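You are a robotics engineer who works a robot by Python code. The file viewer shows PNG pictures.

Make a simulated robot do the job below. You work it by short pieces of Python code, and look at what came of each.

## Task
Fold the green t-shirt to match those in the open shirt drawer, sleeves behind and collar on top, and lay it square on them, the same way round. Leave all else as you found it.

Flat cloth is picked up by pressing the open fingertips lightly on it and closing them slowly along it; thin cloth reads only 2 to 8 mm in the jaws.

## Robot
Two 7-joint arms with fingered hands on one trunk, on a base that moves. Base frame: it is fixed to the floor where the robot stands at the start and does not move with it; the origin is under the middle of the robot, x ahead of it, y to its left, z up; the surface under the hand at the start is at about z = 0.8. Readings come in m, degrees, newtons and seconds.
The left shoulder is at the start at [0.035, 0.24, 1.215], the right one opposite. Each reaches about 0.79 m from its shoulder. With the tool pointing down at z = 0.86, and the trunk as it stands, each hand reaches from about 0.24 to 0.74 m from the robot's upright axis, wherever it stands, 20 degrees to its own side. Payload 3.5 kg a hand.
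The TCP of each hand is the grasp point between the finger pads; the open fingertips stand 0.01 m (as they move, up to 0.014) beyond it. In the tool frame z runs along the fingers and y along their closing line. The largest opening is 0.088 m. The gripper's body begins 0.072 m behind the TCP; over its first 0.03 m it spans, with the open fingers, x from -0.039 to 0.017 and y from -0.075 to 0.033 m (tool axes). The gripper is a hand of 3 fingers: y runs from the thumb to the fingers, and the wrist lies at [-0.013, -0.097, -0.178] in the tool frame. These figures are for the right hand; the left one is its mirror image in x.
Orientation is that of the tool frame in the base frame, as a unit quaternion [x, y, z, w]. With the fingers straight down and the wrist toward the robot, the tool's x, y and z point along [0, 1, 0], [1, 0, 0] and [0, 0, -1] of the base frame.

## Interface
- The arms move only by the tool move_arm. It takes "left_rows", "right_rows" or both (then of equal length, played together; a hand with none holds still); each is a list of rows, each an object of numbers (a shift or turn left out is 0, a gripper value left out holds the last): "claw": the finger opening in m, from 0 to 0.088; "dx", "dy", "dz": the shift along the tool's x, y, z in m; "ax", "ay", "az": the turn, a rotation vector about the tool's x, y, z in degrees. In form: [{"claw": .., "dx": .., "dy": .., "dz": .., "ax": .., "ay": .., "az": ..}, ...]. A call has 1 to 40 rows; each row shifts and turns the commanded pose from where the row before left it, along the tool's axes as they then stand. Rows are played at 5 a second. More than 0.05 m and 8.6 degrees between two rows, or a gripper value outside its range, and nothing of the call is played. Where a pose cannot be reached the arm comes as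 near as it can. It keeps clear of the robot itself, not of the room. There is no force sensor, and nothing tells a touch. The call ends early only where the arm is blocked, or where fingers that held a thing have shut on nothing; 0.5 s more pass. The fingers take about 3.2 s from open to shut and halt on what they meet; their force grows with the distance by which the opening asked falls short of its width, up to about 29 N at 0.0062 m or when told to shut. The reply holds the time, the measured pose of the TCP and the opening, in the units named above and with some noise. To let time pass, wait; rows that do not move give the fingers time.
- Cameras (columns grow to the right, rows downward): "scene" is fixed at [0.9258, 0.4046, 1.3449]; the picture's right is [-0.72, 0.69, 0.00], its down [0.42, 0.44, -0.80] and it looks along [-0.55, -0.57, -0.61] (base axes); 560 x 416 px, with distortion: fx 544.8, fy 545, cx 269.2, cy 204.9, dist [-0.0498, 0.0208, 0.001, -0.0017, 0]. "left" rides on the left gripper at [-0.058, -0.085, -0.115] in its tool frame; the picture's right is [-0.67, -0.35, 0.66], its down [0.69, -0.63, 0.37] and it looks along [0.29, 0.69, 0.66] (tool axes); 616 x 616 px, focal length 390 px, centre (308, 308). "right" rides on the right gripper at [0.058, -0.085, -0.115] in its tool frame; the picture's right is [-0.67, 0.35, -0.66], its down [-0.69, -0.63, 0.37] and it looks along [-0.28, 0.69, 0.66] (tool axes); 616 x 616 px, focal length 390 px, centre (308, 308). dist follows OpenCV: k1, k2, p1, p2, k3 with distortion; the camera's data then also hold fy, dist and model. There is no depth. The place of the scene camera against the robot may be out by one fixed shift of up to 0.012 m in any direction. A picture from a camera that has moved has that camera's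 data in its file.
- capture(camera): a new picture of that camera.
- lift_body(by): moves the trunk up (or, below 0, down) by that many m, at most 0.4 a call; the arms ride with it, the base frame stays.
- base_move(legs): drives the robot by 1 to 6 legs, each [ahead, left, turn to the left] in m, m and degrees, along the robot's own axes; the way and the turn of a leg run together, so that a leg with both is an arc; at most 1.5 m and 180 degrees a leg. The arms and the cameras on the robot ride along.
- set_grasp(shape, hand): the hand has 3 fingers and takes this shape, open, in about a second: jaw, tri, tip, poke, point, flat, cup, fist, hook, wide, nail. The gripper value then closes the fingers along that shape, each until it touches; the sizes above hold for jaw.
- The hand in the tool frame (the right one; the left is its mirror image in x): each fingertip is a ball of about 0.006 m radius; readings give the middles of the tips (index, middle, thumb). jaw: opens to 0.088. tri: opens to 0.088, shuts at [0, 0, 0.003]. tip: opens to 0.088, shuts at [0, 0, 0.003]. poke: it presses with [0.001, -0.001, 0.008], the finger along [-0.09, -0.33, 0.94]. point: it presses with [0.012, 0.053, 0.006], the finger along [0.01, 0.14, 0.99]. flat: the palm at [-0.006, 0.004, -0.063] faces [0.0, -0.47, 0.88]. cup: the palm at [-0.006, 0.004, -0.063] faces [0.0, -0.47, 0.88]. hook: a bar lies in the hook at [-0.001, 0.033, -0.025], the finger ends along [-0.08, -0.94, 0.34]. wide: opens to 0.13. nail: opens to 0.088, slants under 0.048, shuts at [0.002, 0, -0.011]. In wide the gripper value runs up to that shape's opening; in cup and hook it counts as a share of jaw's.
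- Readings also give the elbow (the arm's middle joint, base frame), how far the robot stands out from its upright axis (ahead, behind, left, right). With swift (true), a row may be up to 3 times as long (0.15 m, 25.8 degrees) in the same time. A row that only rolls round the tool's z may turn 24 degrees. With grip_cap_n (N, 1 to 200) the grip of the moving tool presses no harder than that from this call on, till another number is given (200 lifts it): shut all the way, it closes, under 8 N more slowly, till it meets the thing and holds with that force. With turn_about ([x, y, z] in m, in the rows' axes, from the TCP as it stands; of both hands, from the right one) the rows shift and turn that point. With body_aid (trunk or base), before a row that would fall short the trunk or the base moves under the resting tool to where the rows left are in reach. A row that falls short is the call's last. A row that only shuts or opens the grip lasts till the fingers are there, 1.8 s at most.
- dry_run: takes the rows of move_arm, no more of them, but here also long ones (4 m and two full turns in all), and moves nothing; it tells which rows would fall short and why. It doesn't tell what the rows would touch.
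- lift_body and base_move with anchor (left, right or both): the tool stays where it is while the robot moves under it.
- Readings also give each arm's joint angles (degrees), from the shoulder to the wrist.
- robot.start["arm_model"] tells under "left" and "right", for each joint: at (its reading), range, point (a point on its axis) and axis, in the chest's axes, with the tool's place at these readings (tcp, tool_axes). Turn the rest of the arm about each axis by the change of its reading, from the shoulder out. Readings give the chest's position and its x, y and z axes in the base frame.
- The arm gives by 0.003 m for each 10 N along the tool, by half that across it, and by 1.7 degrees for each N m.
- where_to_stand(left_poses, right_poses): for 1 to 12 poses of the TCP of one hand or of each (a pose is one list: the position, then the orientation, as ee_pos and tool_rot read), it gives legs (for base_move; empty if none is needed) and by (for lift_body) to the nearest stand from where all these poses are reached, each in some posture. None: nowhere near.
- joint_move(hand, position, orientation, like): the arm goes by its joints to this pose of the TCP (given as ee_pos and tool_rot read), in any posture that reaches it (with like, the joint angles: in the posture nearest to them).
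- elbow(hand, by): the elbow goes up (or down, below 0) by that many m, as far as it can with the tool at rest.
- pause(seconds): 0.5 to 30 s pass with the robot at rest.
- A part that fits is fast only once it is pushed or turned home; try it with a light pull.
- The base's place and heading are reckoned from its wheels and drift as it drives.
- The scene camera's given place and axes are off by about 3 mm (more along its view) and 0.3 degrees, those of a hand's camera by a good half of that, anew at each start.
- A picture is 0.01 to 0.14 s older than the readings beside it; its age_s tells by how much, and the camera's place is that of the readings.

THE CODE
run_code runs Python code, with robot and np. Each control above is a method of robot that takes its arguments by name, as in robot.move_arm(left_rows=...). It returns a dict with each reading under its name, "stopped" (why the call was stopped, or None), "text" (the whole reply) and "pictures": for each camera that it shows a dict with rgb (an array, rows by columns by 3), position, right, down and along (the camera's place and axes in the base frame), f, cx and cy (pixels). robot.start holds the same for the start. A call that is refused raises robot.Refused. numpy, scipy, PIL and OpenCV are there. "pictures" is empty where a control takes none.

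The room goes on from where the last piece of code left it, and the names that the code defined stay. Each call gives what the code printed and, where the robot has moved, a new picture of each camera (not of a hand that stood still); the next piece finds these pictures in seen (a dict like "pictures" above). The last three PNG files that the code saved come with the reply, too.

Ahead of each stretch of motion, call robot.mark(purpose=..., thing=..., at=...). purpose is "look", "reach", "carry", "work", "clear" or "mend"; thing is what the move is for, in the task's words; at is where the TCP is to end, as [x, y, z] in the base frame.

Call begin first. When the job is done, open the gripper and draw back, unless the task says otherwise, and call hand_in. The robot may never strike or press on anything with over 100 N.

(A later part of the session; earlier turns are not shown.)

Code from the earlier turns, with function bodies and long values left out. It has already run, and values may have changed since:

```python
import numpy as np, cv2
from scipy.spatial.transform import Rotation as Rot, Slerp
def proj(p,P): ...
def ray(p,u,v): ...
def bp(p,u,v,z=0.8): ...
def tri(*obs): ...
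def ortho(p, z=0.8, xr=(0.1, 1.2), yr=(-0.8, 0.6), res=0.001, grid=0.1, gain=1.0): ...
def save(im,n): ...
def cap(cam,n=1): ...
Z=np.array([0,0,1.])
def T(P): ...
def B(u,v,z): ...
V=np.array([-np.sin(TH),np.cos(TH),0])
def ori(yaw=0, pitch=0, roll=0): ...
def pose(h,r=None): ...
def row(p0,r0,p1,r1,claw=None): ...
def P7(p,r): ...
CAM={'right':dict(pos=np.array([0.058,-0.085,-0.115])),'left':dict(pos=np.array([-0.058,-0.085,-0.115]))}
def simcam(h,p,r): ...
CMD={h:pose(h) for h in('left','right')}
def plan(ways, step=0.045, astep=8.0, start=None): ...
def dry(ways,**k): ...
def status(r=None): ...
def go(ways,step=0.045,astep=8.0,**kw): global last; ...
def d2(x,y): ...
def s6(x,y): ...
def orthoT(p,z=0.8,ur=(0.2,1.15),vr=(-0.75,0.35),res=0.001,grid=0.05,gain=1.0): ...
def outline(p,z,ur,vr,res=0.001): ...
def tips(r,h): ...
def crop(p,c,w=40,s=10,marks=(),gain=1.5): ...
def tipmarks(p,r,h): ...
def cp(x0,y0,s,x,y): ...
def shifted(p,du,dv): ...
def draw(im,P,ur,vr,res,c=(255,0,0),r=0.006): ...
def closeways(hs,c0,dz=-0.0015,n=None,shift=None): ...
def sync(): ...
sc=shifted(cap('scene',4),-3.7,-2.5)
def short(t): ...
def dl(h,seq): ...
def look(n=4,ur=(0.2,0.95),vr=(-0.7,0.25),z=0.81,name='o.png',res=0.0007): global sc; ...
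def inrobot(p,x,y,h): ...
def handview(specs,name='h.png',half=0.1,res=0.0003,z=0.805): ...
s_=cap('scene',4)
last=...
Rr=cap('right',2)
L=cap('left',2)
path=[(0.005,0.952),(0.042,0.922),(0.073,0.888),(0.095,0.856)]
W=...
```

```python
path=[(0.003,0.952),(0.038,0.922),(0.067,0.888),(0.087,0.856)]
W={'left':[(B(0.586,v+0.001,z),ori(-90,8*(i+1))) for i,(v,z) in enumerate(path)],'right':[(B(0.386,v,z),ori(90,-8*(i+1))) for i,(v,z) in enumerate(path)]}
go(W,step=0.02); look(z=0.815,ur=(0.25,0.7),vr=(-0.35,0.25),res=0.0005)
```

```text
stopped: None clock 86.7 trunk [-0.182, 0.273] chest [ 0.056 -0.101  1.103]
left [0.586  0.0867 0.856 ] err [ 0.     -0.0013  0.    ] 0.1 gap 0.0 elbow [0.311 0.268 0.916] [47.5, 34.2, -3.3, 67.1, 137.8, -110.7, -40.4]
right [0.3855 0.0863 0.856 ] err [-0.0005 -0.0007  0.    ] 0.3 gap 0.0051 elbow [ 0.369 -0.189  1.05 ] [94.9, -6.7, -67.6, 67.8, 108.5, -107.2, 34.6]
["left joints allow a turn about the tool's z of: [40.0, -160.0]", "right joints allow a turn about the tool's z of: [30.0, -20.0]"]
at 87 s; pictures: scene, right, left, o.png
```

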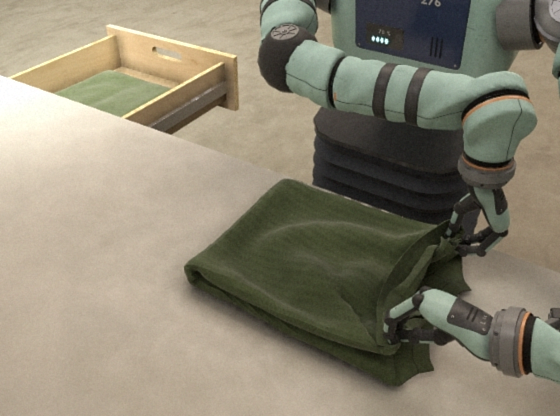

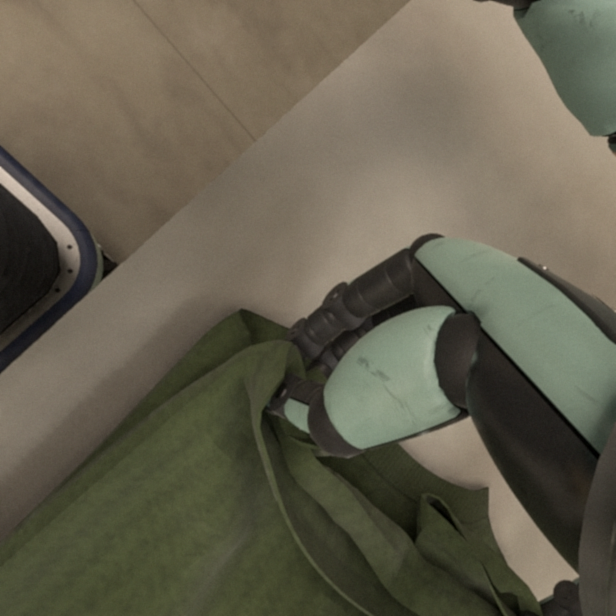

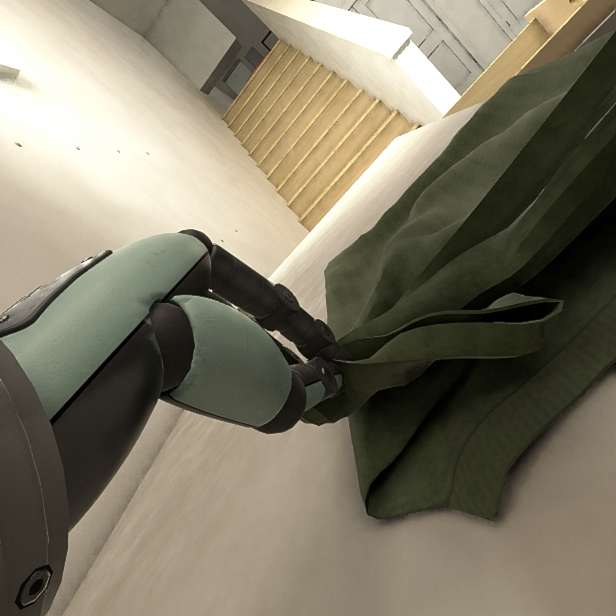

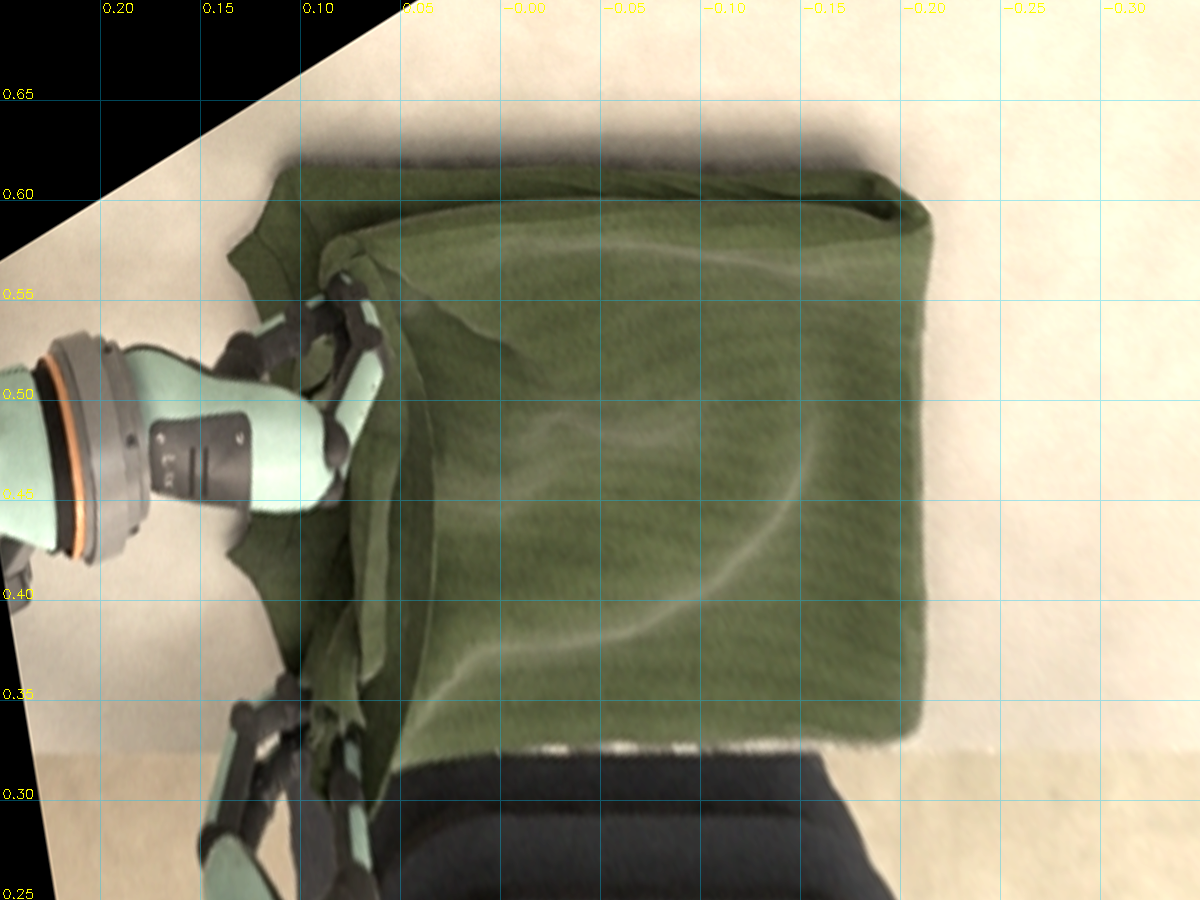

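```python
status()
robot.mark(purpose="clear",thing="green t-shirt: hem",at=[float(x) for x in B(0.586,0.125,0.92)])
seq=[(0.092,0.844,34,0.0),(0.095,0.843,34,0.009),(0.099,0.844,34,0.017),(0.104,0.846,33,0.024),(0.114,0.851,30,0.03),(0.128,0.866,22,0.036),(0.13,0.895,10,0.042),(0.11,0.925,0,0.046)]
W={'left':[(B(0.586,v+0.001,z),ori(-90,p),c) for v,z,p,c in seq],'right':[(B(0.386,v,z+0.002),ori(90,-p),c) for v,z,p,c in seq]}
rows,_,_=plan(W,0.02); t=robot.dry_run(**{h+'_rows':v for h,v in rows.items()})['text']; print(short(t))
if 'every row' in t:
    go(W,step=0.02); look(z=0.82,ur=(0.25,0.7),vr=(-0.35,0.25),res=0.0005)
```

```text
stopped: None clock 86.7 trunk [-0.182, 0.273] chest [ 0.056 -0.101  1.103]
left [0.586  0.0867 0.856 ] err [ 0.     -0.0013  0.    ] 0.1 gap 0.0 elbow [0.311 0.268 0.916] [47.5, 34.2, -3.3, 67.1, 137.8, -110.7, -40.4]
right [0.3855 0.0863 0.856 ] err [-0.0005 -0.0007  0.    ] 0.3 gap 0.0051 elbow [ 0.369 -0.189  1.05 ] [94.9, -6.7, -67.6, 67.8, 108.5, -107.2, 34.6]
right hand would fall short: row 3, 4 (row 3: the arm would meet the robot's body; short by 0.004 m and 0.0 degrees; another posture of the arm reaches the last pose; wit
at 87 s; pictures: scene
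```

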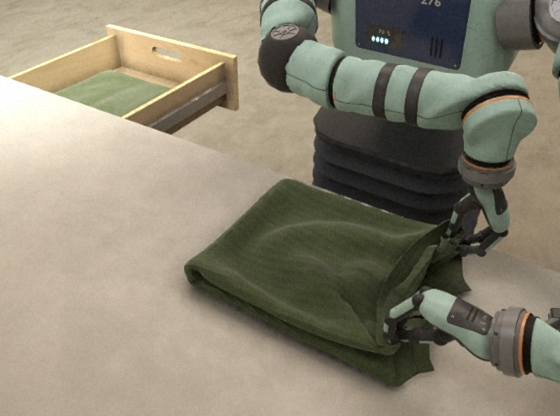

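```python
seq=[(0.091,0.844,34,30,0.0),(0.094,0.843,34,28,0.009),(0.098,0.844,34,26,0.017),(0.103,0.846,33,24,0.024),(0.112,0.851,30,19,0.03),(0.124,0.866,22,12,0.036),(0.124,0.895,10,5,0.042),(0.10,0.925,0,0,0.046)]
W={'left':[(B(0.586,v+0.001,z),ori(-90,p),c) for v,z,p,q,c in seq],'right':[(B(0.386,v,z+0.002),ori(90,-q),c) for v,z,p,q,c in seq]}
rows,_,_=plan(W,0.02); t=robot.dry_run(**{h+'_rows':v for h,v in rows.items()})['text']; print(short(t))
if 'every row' in t:
    go(W,step=0.02); look(z=0.82,ur=(0.25,0.7),vr=(-0.35,0.25),res=0.0005)
```

```text
every row is in reach
stopped: None clock 89.7 trunk [-0.182, 0.273] chest [ 0.056 -0.101  1.102]
left [0.5859 0.1003 0.9258] err [-0.0001 -0.0007  0.0008] 0.3 gap 0.0443 elbow [0.347 0.293 0.995] [61.5, 45.9, -18.9, 80.9, 129.9, -118.2, -14.0]
right [0.3857 0.0999 0.9277] err [-0.0003 -0.0001  0.0007] 0.1 gap 0.045 elbow [ 0.405 -0.281  1.061] [92.3, 11.8, -63.9, 94.5, 95.5, -75.3, 29.9]
["left joints allow a turn about the tool's z of: [40.0, -140.0]", "right joints allow a turn about the tool's z of: [80.0, -70.0]"]
at 90 s; pictures: scene, right, left, o.png
```

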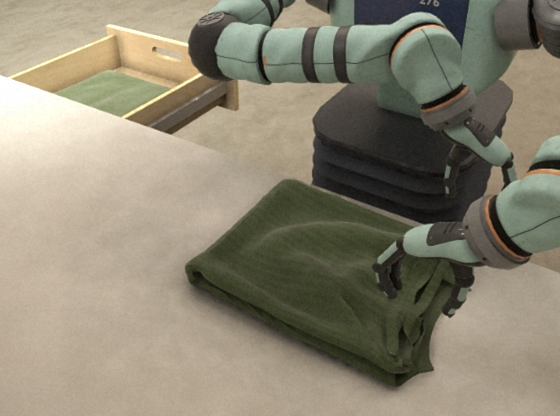

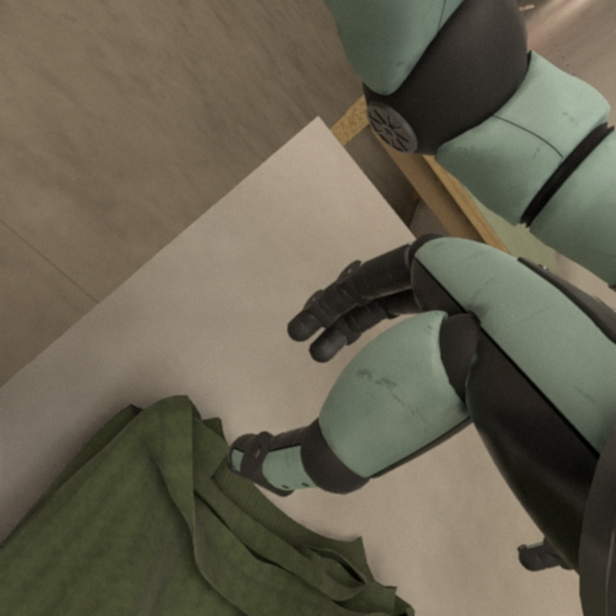

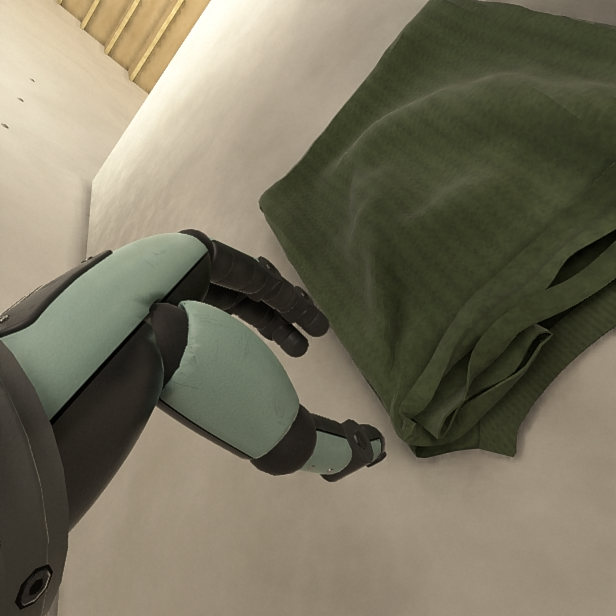

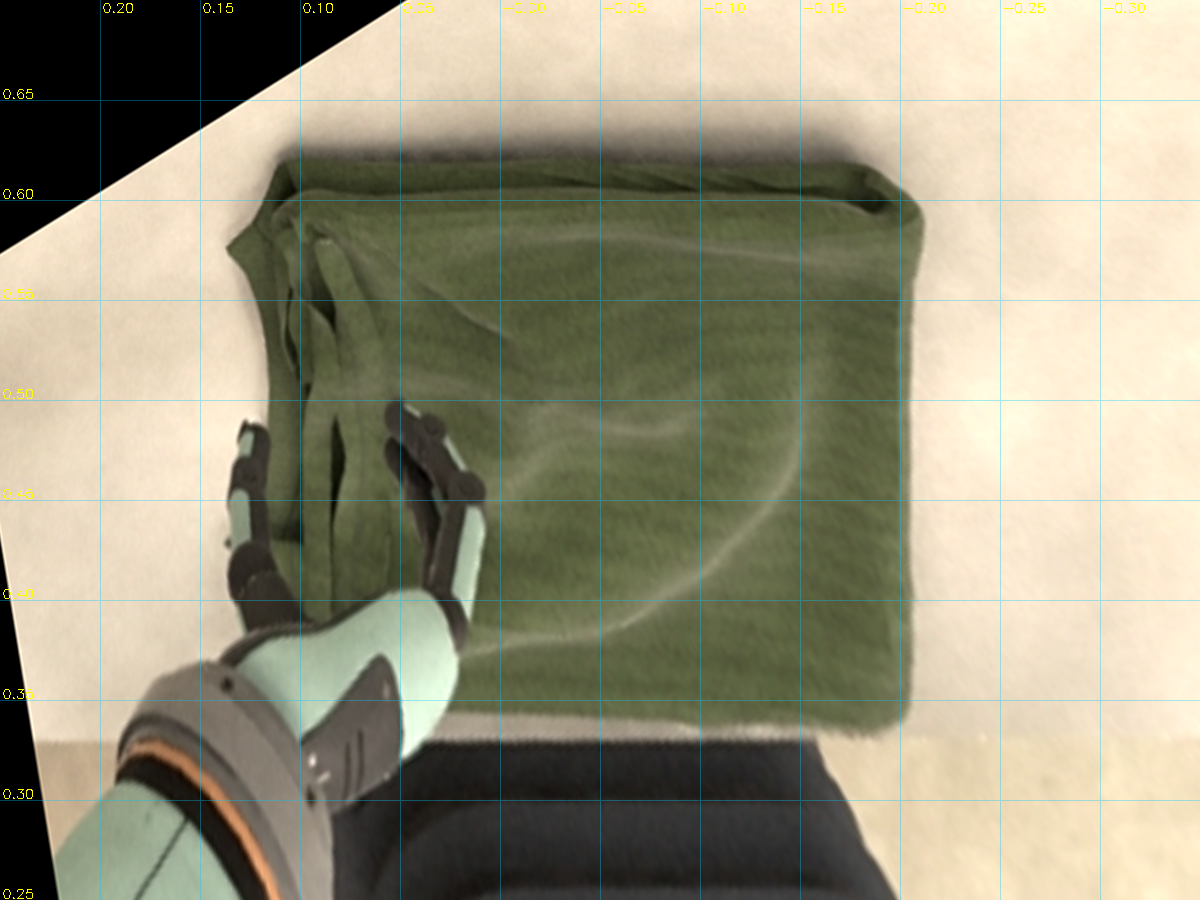

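```python
S6={'left':cap('left',3),'right':cap('right',3),'scene':sc}
for n,a,b in[('far fold corner',(260,205),(186,267)),('near fold corner',(432,0),(287,180)),('collar tip far',(515,456),(434,371)),('far shoulder',(418,457),(397,387))]:
    X,e=tri((S6['left'],*a),(sc,*b)); print(n,np.round(T(X),4),np.round(e,4))
print('L collar',np.round(T(bp(S6['left'],515,456,0.804)),4),'scene',np.round(T(bp(sc,434,371,0.804)),4))
print('L fold',[np.round(T(bp(S6['left'],x,y,0.825)),4) for x,y in[(260,205),(345,112),(425,8)]])
def dl2(seq):
    rows={'left':[],'right':[]}; cur=dict(CMD)
    for s in seq:
        for h,(q,r) in zip(('left','right'),s):
            rows[h].append(row(*cur[h],q,r)); cur[h]=(q,r)
    t=robot.dry_run(left_rows=rows['left'],right_rows=rows['right'])['text']
    return ' | '.join(l[:260] for l in t.split('\n') if 'fingertips' not in l)
def pair(u,v,z,yaw,pit,half=0.107,pr=None):
    a=np.radians(yaw); lx=np.array([-np.sin(a),np.cos(a)])*half
    return [(B(u+lx[0],v+lx[1],z),ori(yaw,pit)),(B(u-lx[0],v-lx[1],z),ori(yaw,pit if pr is None else pr))]
for pit in(0,-12,-25):
    print(pit,dl2([[(B(0.59,-0.05,0.92),ori(-90)),(B(0.37,-0.1,0.92),ori(20))],[(B(0.59,-0.15,0.90),ori(-90,pit/2)),(B(0.37,-0.2,0.90),ori(-50,pit))],pair(0.485,-0.19,0.85,-90,pit),pair(0.485,-0.19,0.815,-90,pit),pair(0.485,-0.15,0.95,-90,0),pair(0.5,-0.1,1.16,-80,20),pair(0.55,-0.1,1.17,-40,30),pair(0.57,-0.1,1.17,0,35)]))
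```

```text
far fold corner [ 0.6075 -0.1966  0.8357] [0.001 0.001]
near fold corner [ 0.3699 -0.181   0.8432] [0.0007 0.0007]
collar tip far [0.5667 0.1336 0.8084] [0.0039 0.0039]
far shoulder [0.6117 0.1056 0.8114] [0.0038 0.0038]
L collar [0.567  0.1286 0.804 ] scene [0.5644 0.1372 0.804 ]
L fold [array([ 0.6115, -0.2185,  0.825 ]), array([ 0.4791, -0.206 ,  0.825 ]), array([ 0.363 , -0.2164,  0.825 ])]
0 right hand would fall short: row 2, 3, 4, 5, 6, 7 (row 2: joint 7 at its end (1 is at the shoulder); short by 0.061 m and 42.0 degrees; another posture of the arm reaches the last pose; with body_aid the robot looks for a place from which the rows are in reach
-12 right hand would fall short: row 3, 4, 5, 6, 7, 8 (row 3: the arm would meet the robot's body; short by 0.018 m and 14.0 degrees; another posture of the arm reaches the last pose; with body_aid the robot looks for a place from which the rows are in reach)
-25 right hand would fall short: row 4, 5, 6, 7 (row 4: joint 3, 7 at its end (1 is at the shoulder); short by 0.013 m and 0.0 degrees; another posture of the arm reaches the last pose; with body_aid the robot looks for a place from which the rows are in reach)
at 90 s; pictures: scene
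```

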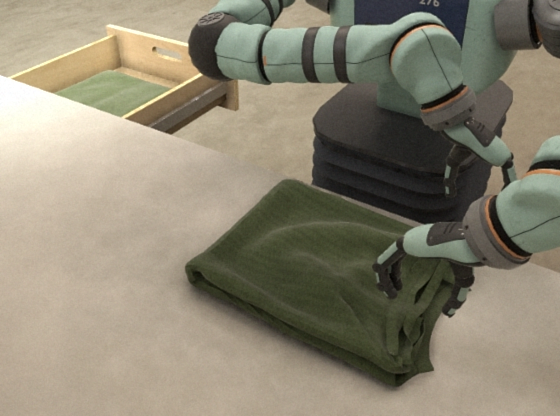

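```python
from scipy.optimize import least_squares
AM=robot.start['arm_model']
def fk(h,q):
    m=AM[h]; Rm=np.eye(3); t=np.zeros(3); pts=[]
    for i in range(7):
        a=np.array(m['axis'][i]); a/=np.linalg.norm(a); p=np.array(m['point'][i])
        pts.append(Rm@p+t)
        Ri=Rot.from_rotvec(a*np.radians(q[i]-m['at'][i])).as_matrix()
        t=t+Rm@(p-Ri@p); Rm=Rm@Ri
    return Rm@np.array(m['tcp'])+t, Rm@np.array(m['tool_axes']).T, np.array(pts)
def chest(r): return np.array(r['chest position']),np.array(r['chest axes']).T
cp_,cR=chest(last)
for h in('left','right'):
    p,R_,pts=fk(h,last[h+'_joint angles']); print(h,cR@p+cp_-last[h+'_ee_pos'],cR@pts[3]+cp_-last[h+'_elbow'])
def stand(u,v,hd,trunk):
    x,z,pit={'low':(0.033,1.1025,11.4),'mid':(-0.005,1.2165,4.2)}[trunk]
    Rz=Rot.from_euler('z',hd+13.5,degrees=True)
    return B(u,v,z)+Rz.apply([x,0,0]),(Rz*Rot.from_euler('y',pit,degrees=True)).as_matrix()
def ik(h,st,p,r,q0,w=1e-4):
    c,Rc=st; pl=Rc.T@(p-c); Rl=Rc.T@r.as_matrix(); rg=np.array(AM[h]['range'],float); q0=np.clip(q0,rg[:,0]+1,rg[:,1]-1)
    def f(q):
        a,b,_=fk(h,q); return np.r_[(a-pl)*5,Rot.from_matrix(b.T@Rl).as_rotvec(),w*(q-q0)]
    s=least_squares(f,q0,bounds=(rg[:,0],rg[:,1]),max_nfev=60); e=np.linalg.norm(f(s.x)[:6])
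    return s.x,e,T(Rc@fk(h,s.x)[2][3]+c)
rng=np.random.default_rng(0)
def sols(h,st,p,r,n=14):
    out=[]; rg=np.array(AM[h]['range'],float)
    for i in range(n):
        q0=np.array([rng.uniform(10,90),rng.uniform(0,70),rng.uniform(-70,20),rng.uniform(50,120),rng.uniform(-150,150),rng.choice([-1,1])*rng.uniform(50,130),rng.uniform(-150,150)])
        q,e,el=ik(h,st,p,r,q0)
        if e<0.01: out.append((np.minimum(q-rg[:,0],rg[:,1]-q).min(),q,el))
    return sorted(out,key=lambda s:-s[0])
for st_ in[(0.0235,-0.097,0,'low'),(0.0235,-0.097,-20,'low'),(0.04,0.0,-35,'low'),(0.04,0.0,-35,'mid')]:
    print(st_)
    for m,q,el in sols('right',stand(*st_),B(0.378,-0.19,0.815),ori(-90,-15))[:6]: print('  ',round(m),np.round(q),np.round(el,2))
```

```text
left [-0.00152598 -0.00036642  0.00268794] [ 0.00241689  0.00155202 -0.00046418]
right [-0.00111859 -0.00011373  0.00219494] [ 0.00267739  0.00170092 -0.0006907 ]
(0.0235, -0.097, 0, 'low')
   20 [ 100.   40.  -99.  124. -128.  107.  -19.] [ 0.41 -0.4   1.13]
   20 [  96.   40.  -94.  124. -132.  113.  -22.] [ 0.41 -0.41  1.11]
   0 [ 150.    3. -147.  122.  148.  -29.  172.] [ 0.31 -0.17  1.29]
   0 [ 150.    3. -147.  122.  148.  -29.  172.] [ 0.31 -0.17  1.29]
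   0 [ 150.    3. -147.  122.  148.  -29.  172.] [ 0.31 -0.17  1.29]
   0 [ 150.    3. -147.  122.  148.  -29.  172.] [ 0.31 -0.17  1.29]
(0.0235, -0.097, -20, 'low')
   34 [ 104.   18.  -94.  105. -130.  111.  -37.] [ 0.33 -0.41  1.12]
   12 [  91.   17.  -83.  104. -152.  132.  -52.] [ 0.32 -0.42  1.05]
   0 [  86.   17.  -79.  104. -164.  143.  -61.] [ 0.31 -0.42  1.03]
(0.04, 0.0, -35, 'low')
   8 [ 145.   -1. -132.  102.  136.  -47.  164.] [ 0.25 -0.22  1.26]
   0 [  77.   15.  -70.  103.  164.  162. -101.] [ 0.22 -0.39  0.98]
   0 [  88.   18.  -80.  103. -164.  136.  -74.] [ 0.23 -0.4   1.04]
   0 [  77.   15.  -70.  103.  164.  162. -101.] [ 0.22 -0.39  0.98]
   0 [ 139.    4. -127.  103.  128.  -56.  172.] [ 0.26 -0.25  1.25]
   0 [ 139.    4. -127.  103.  128.  -56.  172.] [ 0.26 -0.25  1.25]
(0.04, 0.0, -35, 'mid')
   29 [  87.    9. -106.   83. -135.   92.  -53.] [ 0.22 -0.34  1.17]
   24 [ 102.    1. -123.   83. -109.   70.  -42.] [ 0.25 -0.29  1.23]
   16 [  36.   -5.  -48.   82.  119.  148. -131.] [ 0.11 -0.26  0.97]
   6 [  53.    6.  -67.   83.  158.  137. -101.] [ 0.14 -0.33  1.02]
   5 [  53.    6.  -68.   83.  159.  136. -100.] [ 0.15 -0.33  1.02]
   0 [  71.   10.  -88.   83. -164.  114.  -71.] [ 0.19 -0.35  1.1 ]
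at 90 s; pictures: none, as the robot has not moved
```

```python
def emul(st,pr):
    c,Rc=st; c0,R0_=chest(last); M=Rot.from_matrix(R0_@Rc.T)
    return (c0+M.apply(pr[0]-c),M*pr[1])
def dle(seq,sts,hands=('left','right')):
    rows={h:[] for h in hands}; cur=dict(CMD)
    for s,st in zip(seq,sts):
        for h,pr in zip(('left','right'),s):
            if h in hands:
                q,r=emul(st,pr); rows[h].append(row(*cur[h],q,r)); cur[h]=(q,r)
    t=robot.dry_run(**{h+'_rows':v for h,v in rows.items()})['text']
    return ' | '.join(l.split('; the last')[0].split('; another')[0].replace('hand would fall short','').replace('(1 is at the shoulder)','')[:120] for l in t.split('\n') if 'fingertips' not in l)
for st_ in[(0.0235,-0.097,0,'low'),(0.0235,-0.097,-20,'low'),(0.0235,-0.2,0,'low'),(0.08,-0.2,0,'mid'),(0.08,-0.15,-20,'mid'),(0.08,-0.08,-30,'mid')]:
    st=stand(*st_); print(st_)
    for yr,pr_ in[(-90,-25),(-90,-35),(-70,-25),(-70,-35),(-55,-25)]:
        seq=[[(B(0.59,-0.05,0.92),ori(-90)),(B(0.37,-0.12,0.92),ori(20,-20))],[(B(0.59,-0.15,0.90),ori(-90,-8)),(B(0.37,-0.2,0.89),ori(-40,pr_))],[(B(0.59,-0.19,0.85),ori(-90,-15)),(B(0.385,-0.19,0.85),ori(yr,pr_))],[(B(0.59,-0.19,0.815),ori(-90,-15)),(B(0.385,-0.19,0.815),ori(yr,pr_))]]
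        print('   ',yr,pr_,dle(seq,[st]*4))
```

```text
(0.0235, -0.097, 0, 'low')
    -90 -25 right : row 4 (row 4: joint 3, 7 at its end ; short by 0.025 m and 0.0 degrees
    -90 -35 right : row 3, 4 (row 3: joint 3, 7 at its end ; short by 0.005 m and 5.0 degrees
    -70 -25 right : row 4 (row 4: joint 3, 7 at its end ; short by 0.01 m and 0.0 degrees
    -70 -35 every row is in reach
    -55 -25 every row is in reach
(0.0235, -0.097, -20, 'low')
    -90 -25 right : row 4 (row 4: the arm would meet the robot's body; short by 0.035 m and 0.0 degrees
    -90 -35 every row is in reach
    -70 -25 every row is in reach
    -70 -35 every row is in reach
    -55 -25 every row is in reach
(0.0235, -0.2, 0, 'low')
    -90 -25 right : row 3, 4 (row 3: the arm would meet the robot's body; short by 0.009 m and 10.0 degrees
    -90 -35 right : row 4 (row 4: the arm would meet the robot's body; short by 0.02 m and 0.0 degrees
    -70 -25 right : row 4 (row 4: the arm would meet the robot's body; short by 0.025 m and 0.0 degrees
    -70 -35 every row is in reach
    -55 -25 every row is in reach
(0.08, -0.2, 0, 'mid')
    -90 -25 right : row 2, 3, 4 (row 2: the arm would meet the robot's body; short by 0.01 m and 7.0 degrees
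    -90 -35 right : row 3, 4 (row 3: the arm would meet the robot's body; short by 0.034 m and 38.0 degrees
    -70 -25 right : row 2, 3, 4 (row 2: the arm would meet the robot's body; short by 0.01 m and 7.0 degrees
    -70 -35 right : row 3, 4 (row 3: the arm would meet the robot's body; short by 0.027 m and 19.0 degrees
    -55 -25 right : row 2, 3, 4 (row 2: the arm would meet the robot's body; short by 0.01 m and 7.0 degrees
(0.08, -0.15, -20, 'mid')
    -90 -25 right : row 3, 4 (row 3: the arm would meet the robot's body; short by 0.027 m and 31.0 degrees
    -90 -35 right : row 3, 4 (row 3: the arm would meet the robot's body; short by 0.013 m and 15.0 degrees
    -70 -25 right : row 3, 4 (row 3: the arm would meet the robot's body; short by 0.015 m and 11.0 degrees
    -70 -35 every row is in reach
    -55 -25 every row is in reach
(0.08, -0.08, -30, 'mid')
    -90 -25 right : row 3, 4 (row 3: the arm would meet the robot's body; short by 0.012 m and 13.0 degrees
    -90 -35 every row is in reach
    -70 -25 every row is in reach
    -70 -35 every row is in reach
    -55 -25 every row is in reach
at 90 s; pictures: scene
```

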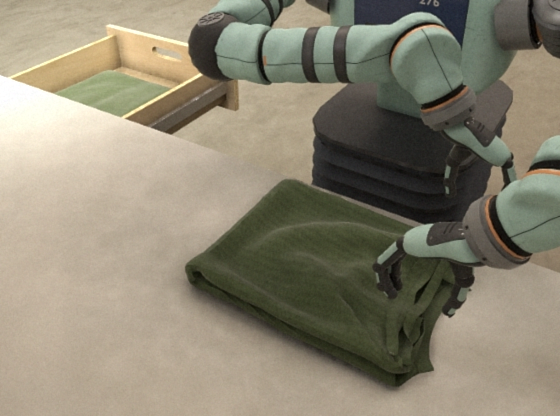

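```python
def toolpt(h,x,y,xp):
    c=CAM[h]; d=c['along']+c['right']*(x-308)/390+c['down']*(y-308)/390
    return c['pos']+d*(xp-c['pos'][0])/d[0]
for n,pts in[('closed',[(323,323),(287,290)]),('0.048',[(304,296),(268,264)]),('0.034',[(309,303),(272,270)])]:
    for xp in(-0.010,-0.013):
        print(n,xp,[np.round(toolpt('left',x,y,xp),3) for x,y in pts])
_old=stand
def stand(u,v,hd,trunk):
    x,z,pit={'low':(0.033,1.1025,11.4),'mid':(-0.005,1.2165,4.2),'top':(-0.027,1.38,0.0)}[trunk]
    Rz=Rot.from_euler('z',hd+13.5,degrees=True)
    return B(u,v,z)+Rz.apply([x,0,0]),(Rz*Rot.from_euler('y',pit,degrees=True)).as_matrix()
for hd in(-20,-28):
 for (bu,bv) in[(0.0235,-0.097),(0.0235,-0.04)]:
  lo,mi,to=[stand(bu,bv,hd,t) for t in('low','mid','top')]
  for yr,pr_ in[(-90,-35),(-80,-30),(-75,-25),(-70,-20)]:
    def pp(v,z,pl=-20): return [(B(0.59,v,z),ori(-90,pl)),(B(0.382,v,z),ori(yr,pr_))]
    seq=[[(B(0.59,-0.05,0.92),ori(-90)),(B(0.37,-0.12,0.92),ori(10,-20))],[(B(0.59,-0.15,0.90),ori(-90,-8)),(B(0.37,-0.2,0.89),ori(-45,pr_))],pp(-0.19,0.85),pp(-0.19,0.815),pp(-0.17,0.91,0),pp(-0.17,1.02,0),pp(-0.17,1.185,0),pair(0.5,-0.2,1.185,-60,0,pr=-15),pair(0.52,-0.26,1.185,hd,10)]
    print(hd,bv,yr,pr_,dle(seq,[lo]*5+[mi]+[to]*3))
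```

```text
closed -0.01 [array([-0.01 ,  0.028,  0.005]), array([-0.01 ,  0.041, -0.012])]
closed -0.013 [array([-0.013,  0.021, -0.003]), array([-0.013,  0.033, -0.019])]
0.048 -0.01 [array([-0.01 ,  0.045,  0.001]), array([-0.01 ,  0.057, -0.018])]
0.048 -0.013 [array([-0.013,  0.037, -0.006]), array([-0.013,  0.048, -0.024])]
0.034 -0.01 [array([-0.01 ,  0.04 ,  0.002]), array([-0.01 ,  0.053, -0.017])]
0.034 -0.013 [array([-0.013,  0.033, -0.005]), array([-0.013,  0.044, -0.023])]
-20 -0.097 -90 -35 every row is in reach
-20 -0.097 -80 -30 every row is in reach
-20 -0.097 -75 -25 every row is in reach
-20 -0.097 -70 -20 right : row 4 (row 4: the arm would meet the robot's body; short by 0.007 m and 0.0 degrees
-20 -0.04 -90 -35 every row is in reach
-20 -0.04 -80 -30 every row is in reach
-20 -0.04 -75 -25 every row is in reach
-20 -0.04 -70 -20 every row is in reach
-28 -0.097 -90 -35 every row is in reach
-28 -0.097 -80 -30 every row is in reach
-28 -0.097 -75 -25 every row is in reach
-28 -0.097 -70 -20 every row is in reach
-28 -0.04 -90 -35 every row is in reach
-28 -0.04 -80 -30 every row is in reach
-28 -0.04 -75 -25 every row is in reach
-28 -0.04 -70 -20 every row is in reach
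at 90 s; pictures: scene
```

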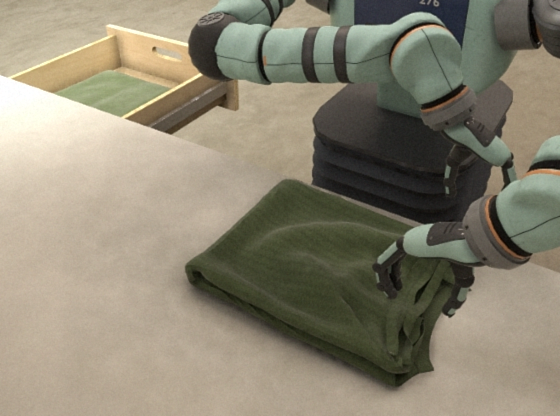

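```python
robot.mark(purpose="reach",thing="folded green t-shirt: its fold",at=[float(x) for x in B(0.59,-0.19,0.82)])
last=robot.base_move(legs=[[0,0,-28]])
sync(); status(); x,y,hd=last['robot x, y, heading']; print(T(np.array([x,y,0])),hd)
for yr,pr_ in[(-90,-25),(-90,-30),(-85,-25),(-80,-25),(-75,-25)]:
    def pp(v,z,pl=-22): return [(B(0.59,v,z),ori(-90,pl)),(B(0.385,v,z),ori(yr,pr_))]
    seq=[[(B(0.6,-0.19,0.91),ori(-105,-8)),(B(0.39,-0.16,0.92),ori(0,-20))],[(B(0.595,-0.19,0.89),ori(-95,-15)),(B(0.385,-0.2,0.89),ori(-50,pr_))],pp(-0.19,0.86),pp(-0.19,0.82),pp(-0.18,0.813),pp(-0.16,0.91,0)]
    print(yr,pr_,dl2(seq)[:200])
look(z=0.82,ur=(0.25,0.7),vr=(-0.35,0.25),res=0.0005)
```

```text
stopped: None clock 91.3 trunk [-0.182, 0.273] chest [ 0.053 -0.118  1.102]
left [ 0.6144 -0.1916  0.9256] err [0. 0. 0.] 0.0 gap 0.0447 elbow [0.496 0.092 0.995] [61.4, 45.9, -18.9, 80.8, 130.0, -118.2, -14.1]
right [ 0.4379 -0.0975  0.9274] err [0. 0. 0.] 0.0 gap 0.0452 elbow [ 0.274 -0.441  1.061] [92.3, 11.8, -63.9, 94.5, 95.6, -75.4, 29.9]
[ 0.02210083 -0.09899456  0.        ] -15.4
-90 -25 right hand would fall short: row 3, 4, 5, 6 (row 3: the arm would meet the robot's body; short by 0.005 m and 6.0 degrees; another posture of the arm reaches the last pose; with body_aid the robot loo
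-90 -30 right hand would fall short: row 4, 5, 6 (row 4: the arm would meet the robot's body; short by 0.029 m and 0.0 degrees; another posture of the arm reaches the last pose; with body_aid the robot looks 
-85 -25 right hand would fall short: row 4, 5, 6 (row 4: the arm would meet the robot's body; short by 0.042 m and 2.0 degrees; another posture of the arm reaches the last pose; with body_aid the robot looks 
-80 -25 right hand would fall short: row 4, 5, 6 (row 4: the arm would meet the robot's body; short by 0.01 m and 0.0 degrees; another posture of the arm reaches the last pose; with body_aid the robot looks f
-75 -25 every row is in reach
at 91 s; pictures: scene, right, left, o.png
```

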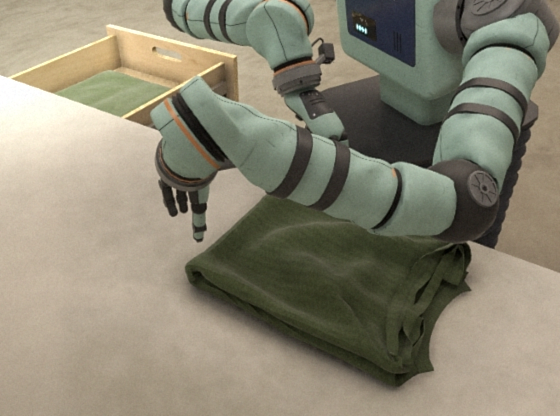

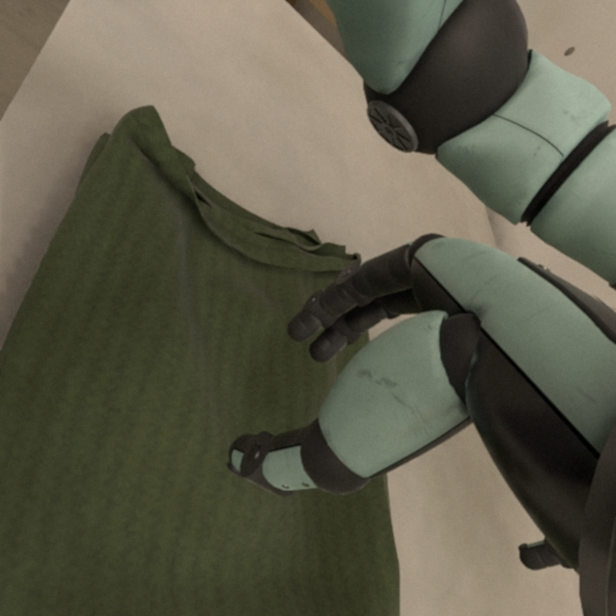

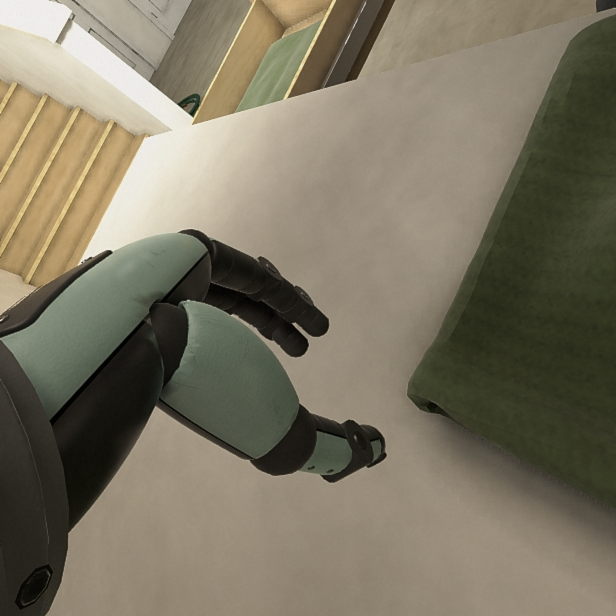

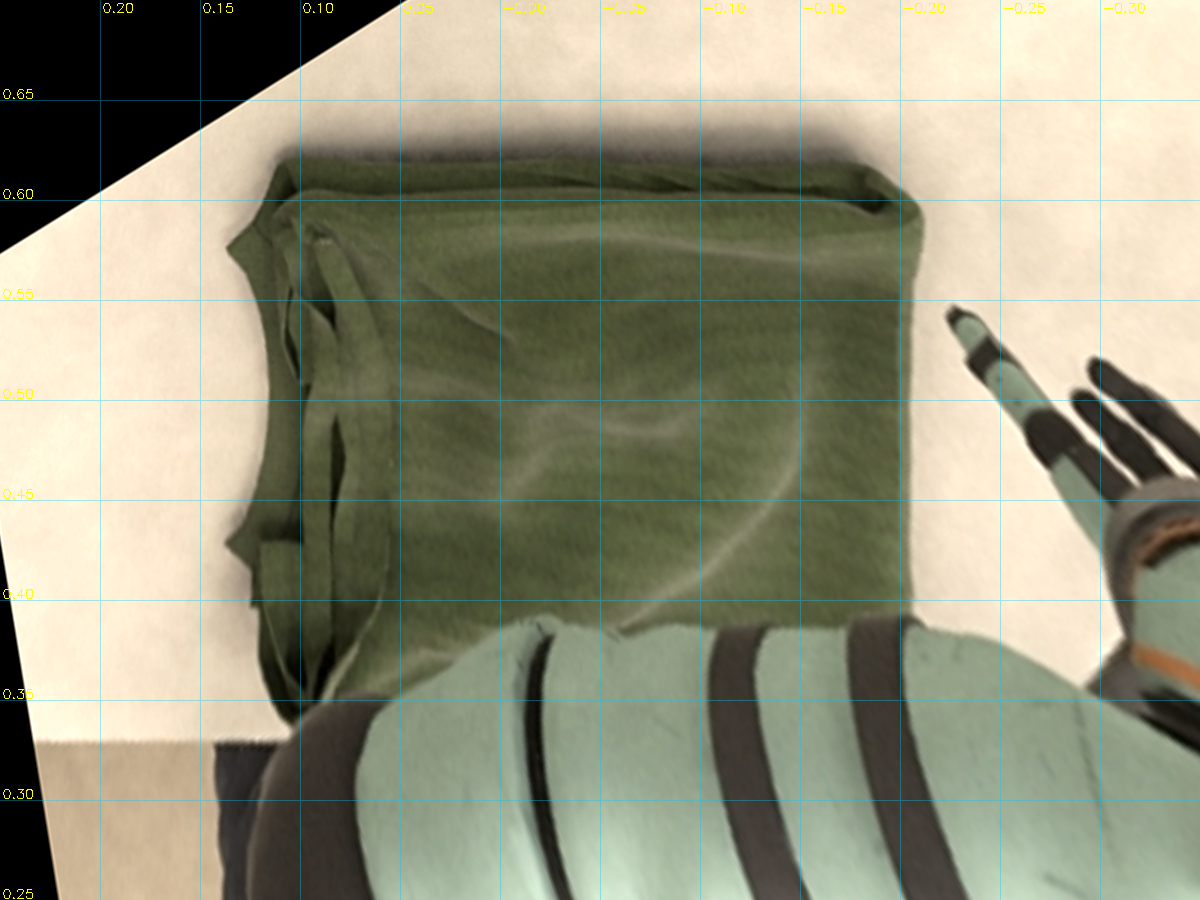

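```python
S7={'left':cap('left',3),'right':cap('right',3),'scene':sc}
for z in(0.815,0.825):
    print(z,'fold',[np.round(T(bp(S7['left'],x,y,z)),3).tolist() for x,y in[(407,392),(435,340),(490,215),(545,70),(572,38),(600,18)]],'side',[np.round(T(bp(S7['left'],x,y,z)),3).tolist() for x,y in[(430,412),(520,455),(615,503)]])
print('table edge',[np.round(T(bp(S7['left'],x,y,0.8)),3) for x,y in[(148,136),(590,11)]])
print('green thing',[np.round(T(bp(S7['left'],x,y,0.0)),2) for x,y in[(198,100),(190,115)]])
print('near side',[np.round(T(bp(S7['right'],x,y,0.825)),3) for x,y in[(0,352),(50,245),(100,137)]])
for yr,pr_,rol in[(-90,-25,12),(-90,-25,-12),(-82,-25,10),(-82,-25,-10),(-75,-25,0),(-70,-25,0),(-78,-28,0)]:
    def pp(v,z,pl=-22): return [(B(0.59,v,z),ori(-90,pl)),(B(0.388,v,z),ori(yr,pr_,rol))]
    seq=[[(B(0.6,-0.19,0.91),ori(-105,-8)),(B(0.39,-0.16,0.92),ori(0,-20))],[(B(0.595,-0.19,0.89),ori(-95,-15)),(B(0.385,-0.2,0.89),ori(-50,pr_,rol))],pp(-0.19,0.86),pp(-0.185,0.82),pp(-0.175,0.813),pp(-0.16,0.91,0)]
    print(yr,pr_,rol,dl2(seq)[:130])
```

```text
0.815 fold [[0.605, -0.225, 0.815], [0.568, -0.221, 0.815], [0.477, -0.221, 0.815], [0.364, -0.227, 0.815], [0.341, -0.218, 0.815], [0.33, -0.205, 0.815]] side [[0.61, -0.205, 0.815], [0.609, -0.153, 0.815], [0.61, -0.114, 0.815]]
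0.825 fold [[0.605, -0.219, 0.825], [0.569, -0.216, 0.825], [0.483, -0.215, 0.825], [0.375, -0.221, 0.825], [0.353, -0.212, 0.825], [0.342, -0.2, 0.825]] side [[0.61, -0.2, 0.825], [0.609, -0.15, 0.825], [0.61, -0.113, 0.825]]
table edge [array([ 0.287, -1.244,  0.8  ]), array([ 0.302, -0.222,  0.8  ])]
green thing [array([-1.02, -3.96,  0.  ]), array([-0.86, -3.96,  0.  ])]
near side [array([ 0.351, -0.076,  0.825]), array([ 0.354, -0.013,  0.825]), array([0.359, 0.077, 0.825])]
-90 -25 12 right hand would fall short: row 3, 4, 5, 6 (row 3: the arm would meet the robot's body; short by 0.016 m and 21.0 degrees; anothe
-90 -25 -12 every row is in reach
-82 -25 10 right hand would fall short: row 3, 4, 5, 6 (row 3: the arm would meet the robot's body; short by 0.011 m and 11.0 degrees; anothe
-82 -25 -10 every row is in reach
-75 -25 0 every row is in reach
-70 -25 0 every row is in reach
-78 -28 0 every row is in reach
at 91 s; pictures: scene
```

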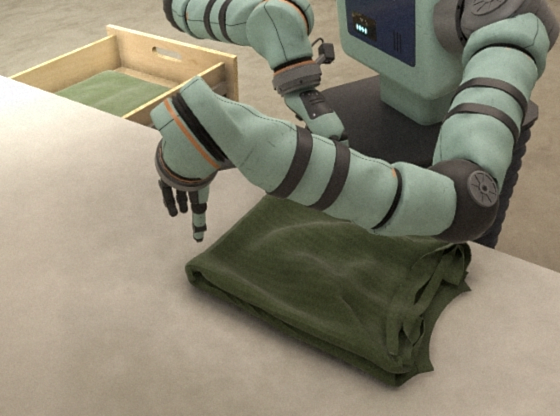

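```python
RL,RR=ori(-90,-23),ori(-86,-25,-10)
W={'left':[(B(0.6,-0.193,0.91),ori(-105,-8),0.045),(B(0.59,-0.195,0.885),ori(-95,-16),0.045),(B(0.585,-0.198,0.855),RL,0.045)],
   'right':[(B(0.39,-0.16,0.92),ori(0,-20),0.045),(B(0.382,-0.2,0.89),ori(-50,-25,-10),0.045),(B(0.379,-0.201,0.855),RR,0.045)]}
W2={h:W[h]+[(W[h][-1][0]-Z*0.033,W[h][-1][1]),(W[h][-1][0]-Z*0.041+V*0.016,W[h][-1][1]),(W[h][-1][0]+Z*0.05+V*0.04,W[h][-1][1])] for h in W}
rows,_,_=plan(W2,0.03); t=robot.dry_run(**{h+'_rows':v for h,v in rows.items()})['text']; print(len(rows['left']),short(t))
if 'every row' in t:
    go(W,step=0.03); handview(('left','right'),z=0.825)
```

```text
27 every row is in reach
stopped: None clock 95.9 trunk [-0.182, 0.273] chest [ 0.053 -0.117  1.102]
left [ 0.5851 -0.1975  0.8541] err [ 0.0001  0.0005 -0.0009] 0.3 gap 0.0448 elbow [0.494 0.085 0.99 ] [62.2, 45.6, -36.4, 91.6, 106.9, -113.3, 22.6]
right [ 0.3797 -0.2007  0.8551] err [0.0007 0.0003 0.0001] 0.3 gap 0.0452 elbow [ 0.274 -0.397  1.212] [124.7, 13.4, -105.4, 95.0, 137.4, -83.4, 171.2]
["left joints allow a turn about the tool's z of: [70.0, -70.0]", "right joints allow a turn about the tool's z of: [10.0, -120.0]"]
left tips [[0.5797, -0.2226, 0.8403], [0.5938, -0.2229, 0.8398], [0.5852, -0.1701, 0.863]]
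right tips [[0.3854, -0.2251, 0.8392], [0.3719, -0.2267, 0.8417], [0.3778, -0.1728, 0.8659]]
at 96 s; pictures: scene, right, left, h.png
```

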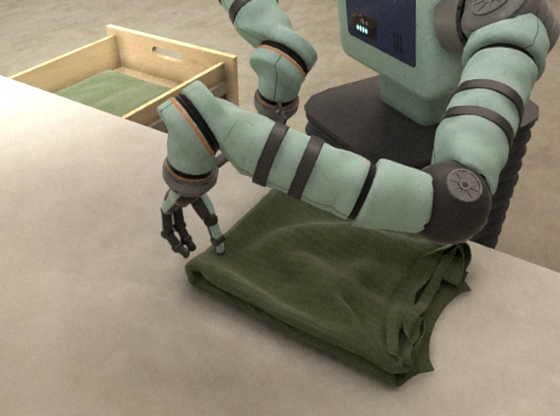

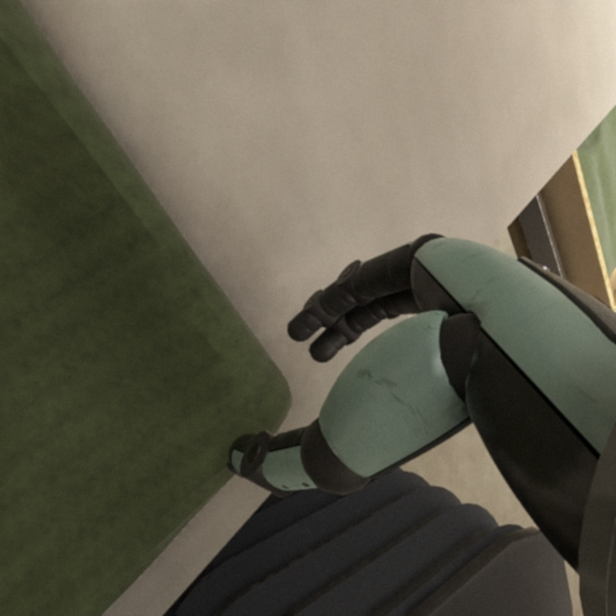

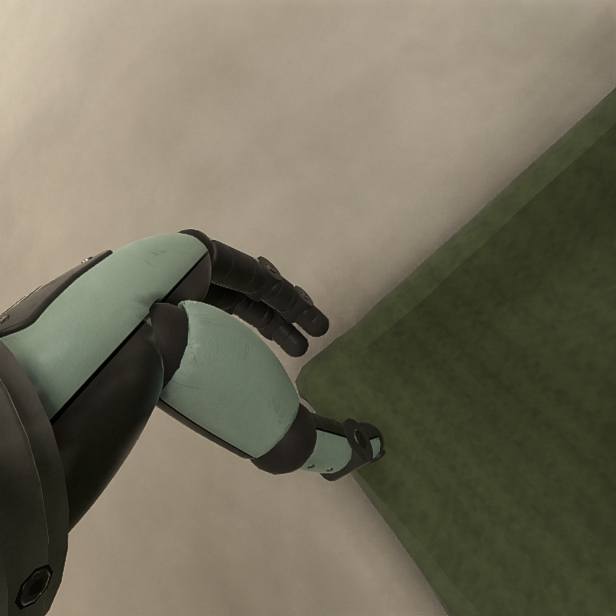

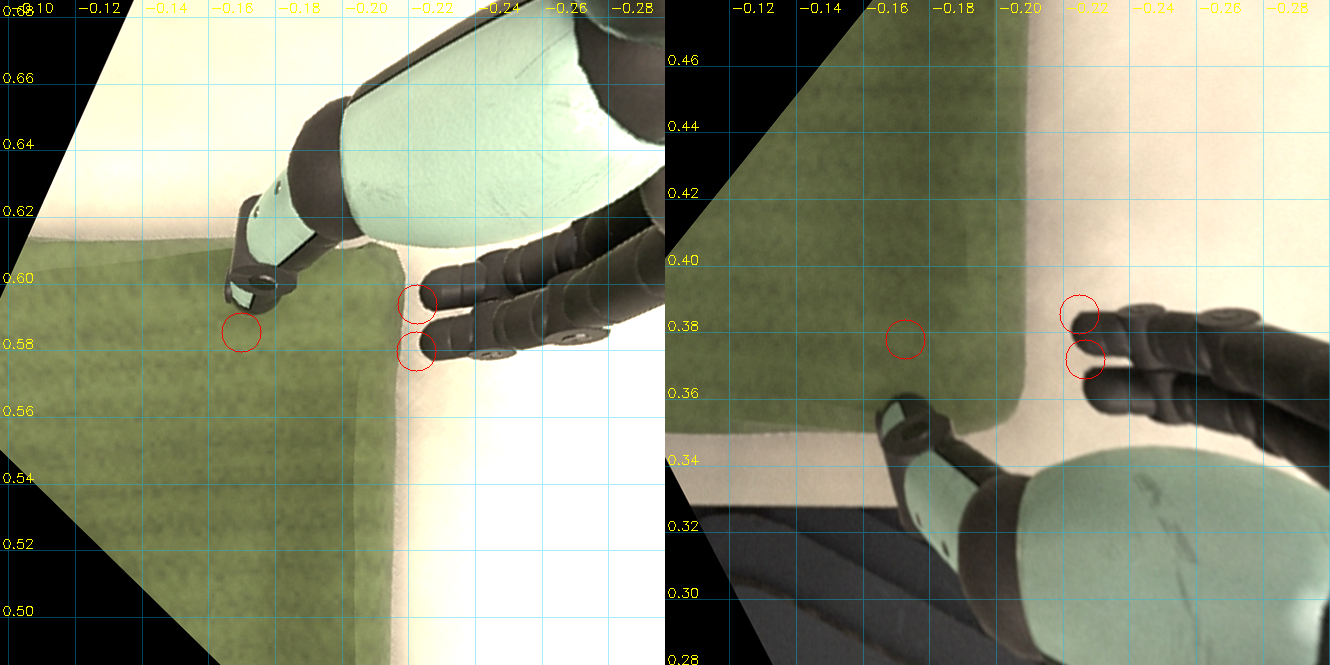

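```python
robot.mark(purpose="work",thing="folded green t-shirt: pinch its fold",at=[float(x) for x in B(0.585,-0.185,0.816)])
pl,pr=B(0.585,-0.2005,0.8226),B(0.378,-0.193,0.8233)
W={'left':[(pl+Z*0.008,RL),(pl,RL),(pl,RL)],'right':[(pr+Z*0.008,RR),(pr,RR),(pr,RR)]}
n=11
for h,p,r,dz in(('left',pl,RL,0.0066),('right',pr,RR,0.0064)):
    f=lambda i:min(1,(i+1)/9)
    W[h]+=[(p-Z*dz*f(i)+V*0.013*f(i),r,max(0,0.045*(1-(i+1)/n))) for i in range(n)]+[(p-Z*dz+V*0.013,r,0.0)]*2
rows,_,_=plan(W,0.009); t=robot.dry_run(**{h+'_rows':v for h,v in rows.items()})['text']; print(len(rows['left']),short(t))
if 'every row' in t:
    go(W,step=0.009)
    for h in('left','right'): print(np.round(T(tips(last,h)),4).tolist())
```

```text
18 every row is in reach
stopped: None clock 100.3 trunk [-0.182, 0.273] chest [ 0.052 -0.116  1.102]
left [ 0.5844 -0.1876  0.8173] err [-0.0006 -0.0001  0.0013] 0.3 gap 0.0051 elbow [0.483 0.092 0.965] [56.8, 44.0, -34.7, 91.1, 101.2, -110.3, 18.1]
right [ 0.3781 -0.1798  0.8181] err [0.0001 0.0002 0.0012] 0.2 gap 0.0065 elbow [ 0.285 -0.376  1.184] [121.4, 7.3, -107.0, 90.9, 134.1, -80.8, 172.3]
["left joints allow a turn about the tool's z of: [80.0, -60.0]", "right joints allow a turn about the tool's z of: [0.0, -270.0]"]
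[[0.5791, -0.1951, 0.8111], [0.5932, -0.1942, 0.8113], [0.5832, -0.1812, 0.8186]]
[[0.3833, -0.187, 0.811], [0.3685, -0.1881, 0.8135], [0.3804, -0.1732, 0.8189]]
at 101 s; pictures: scene, right, left
```

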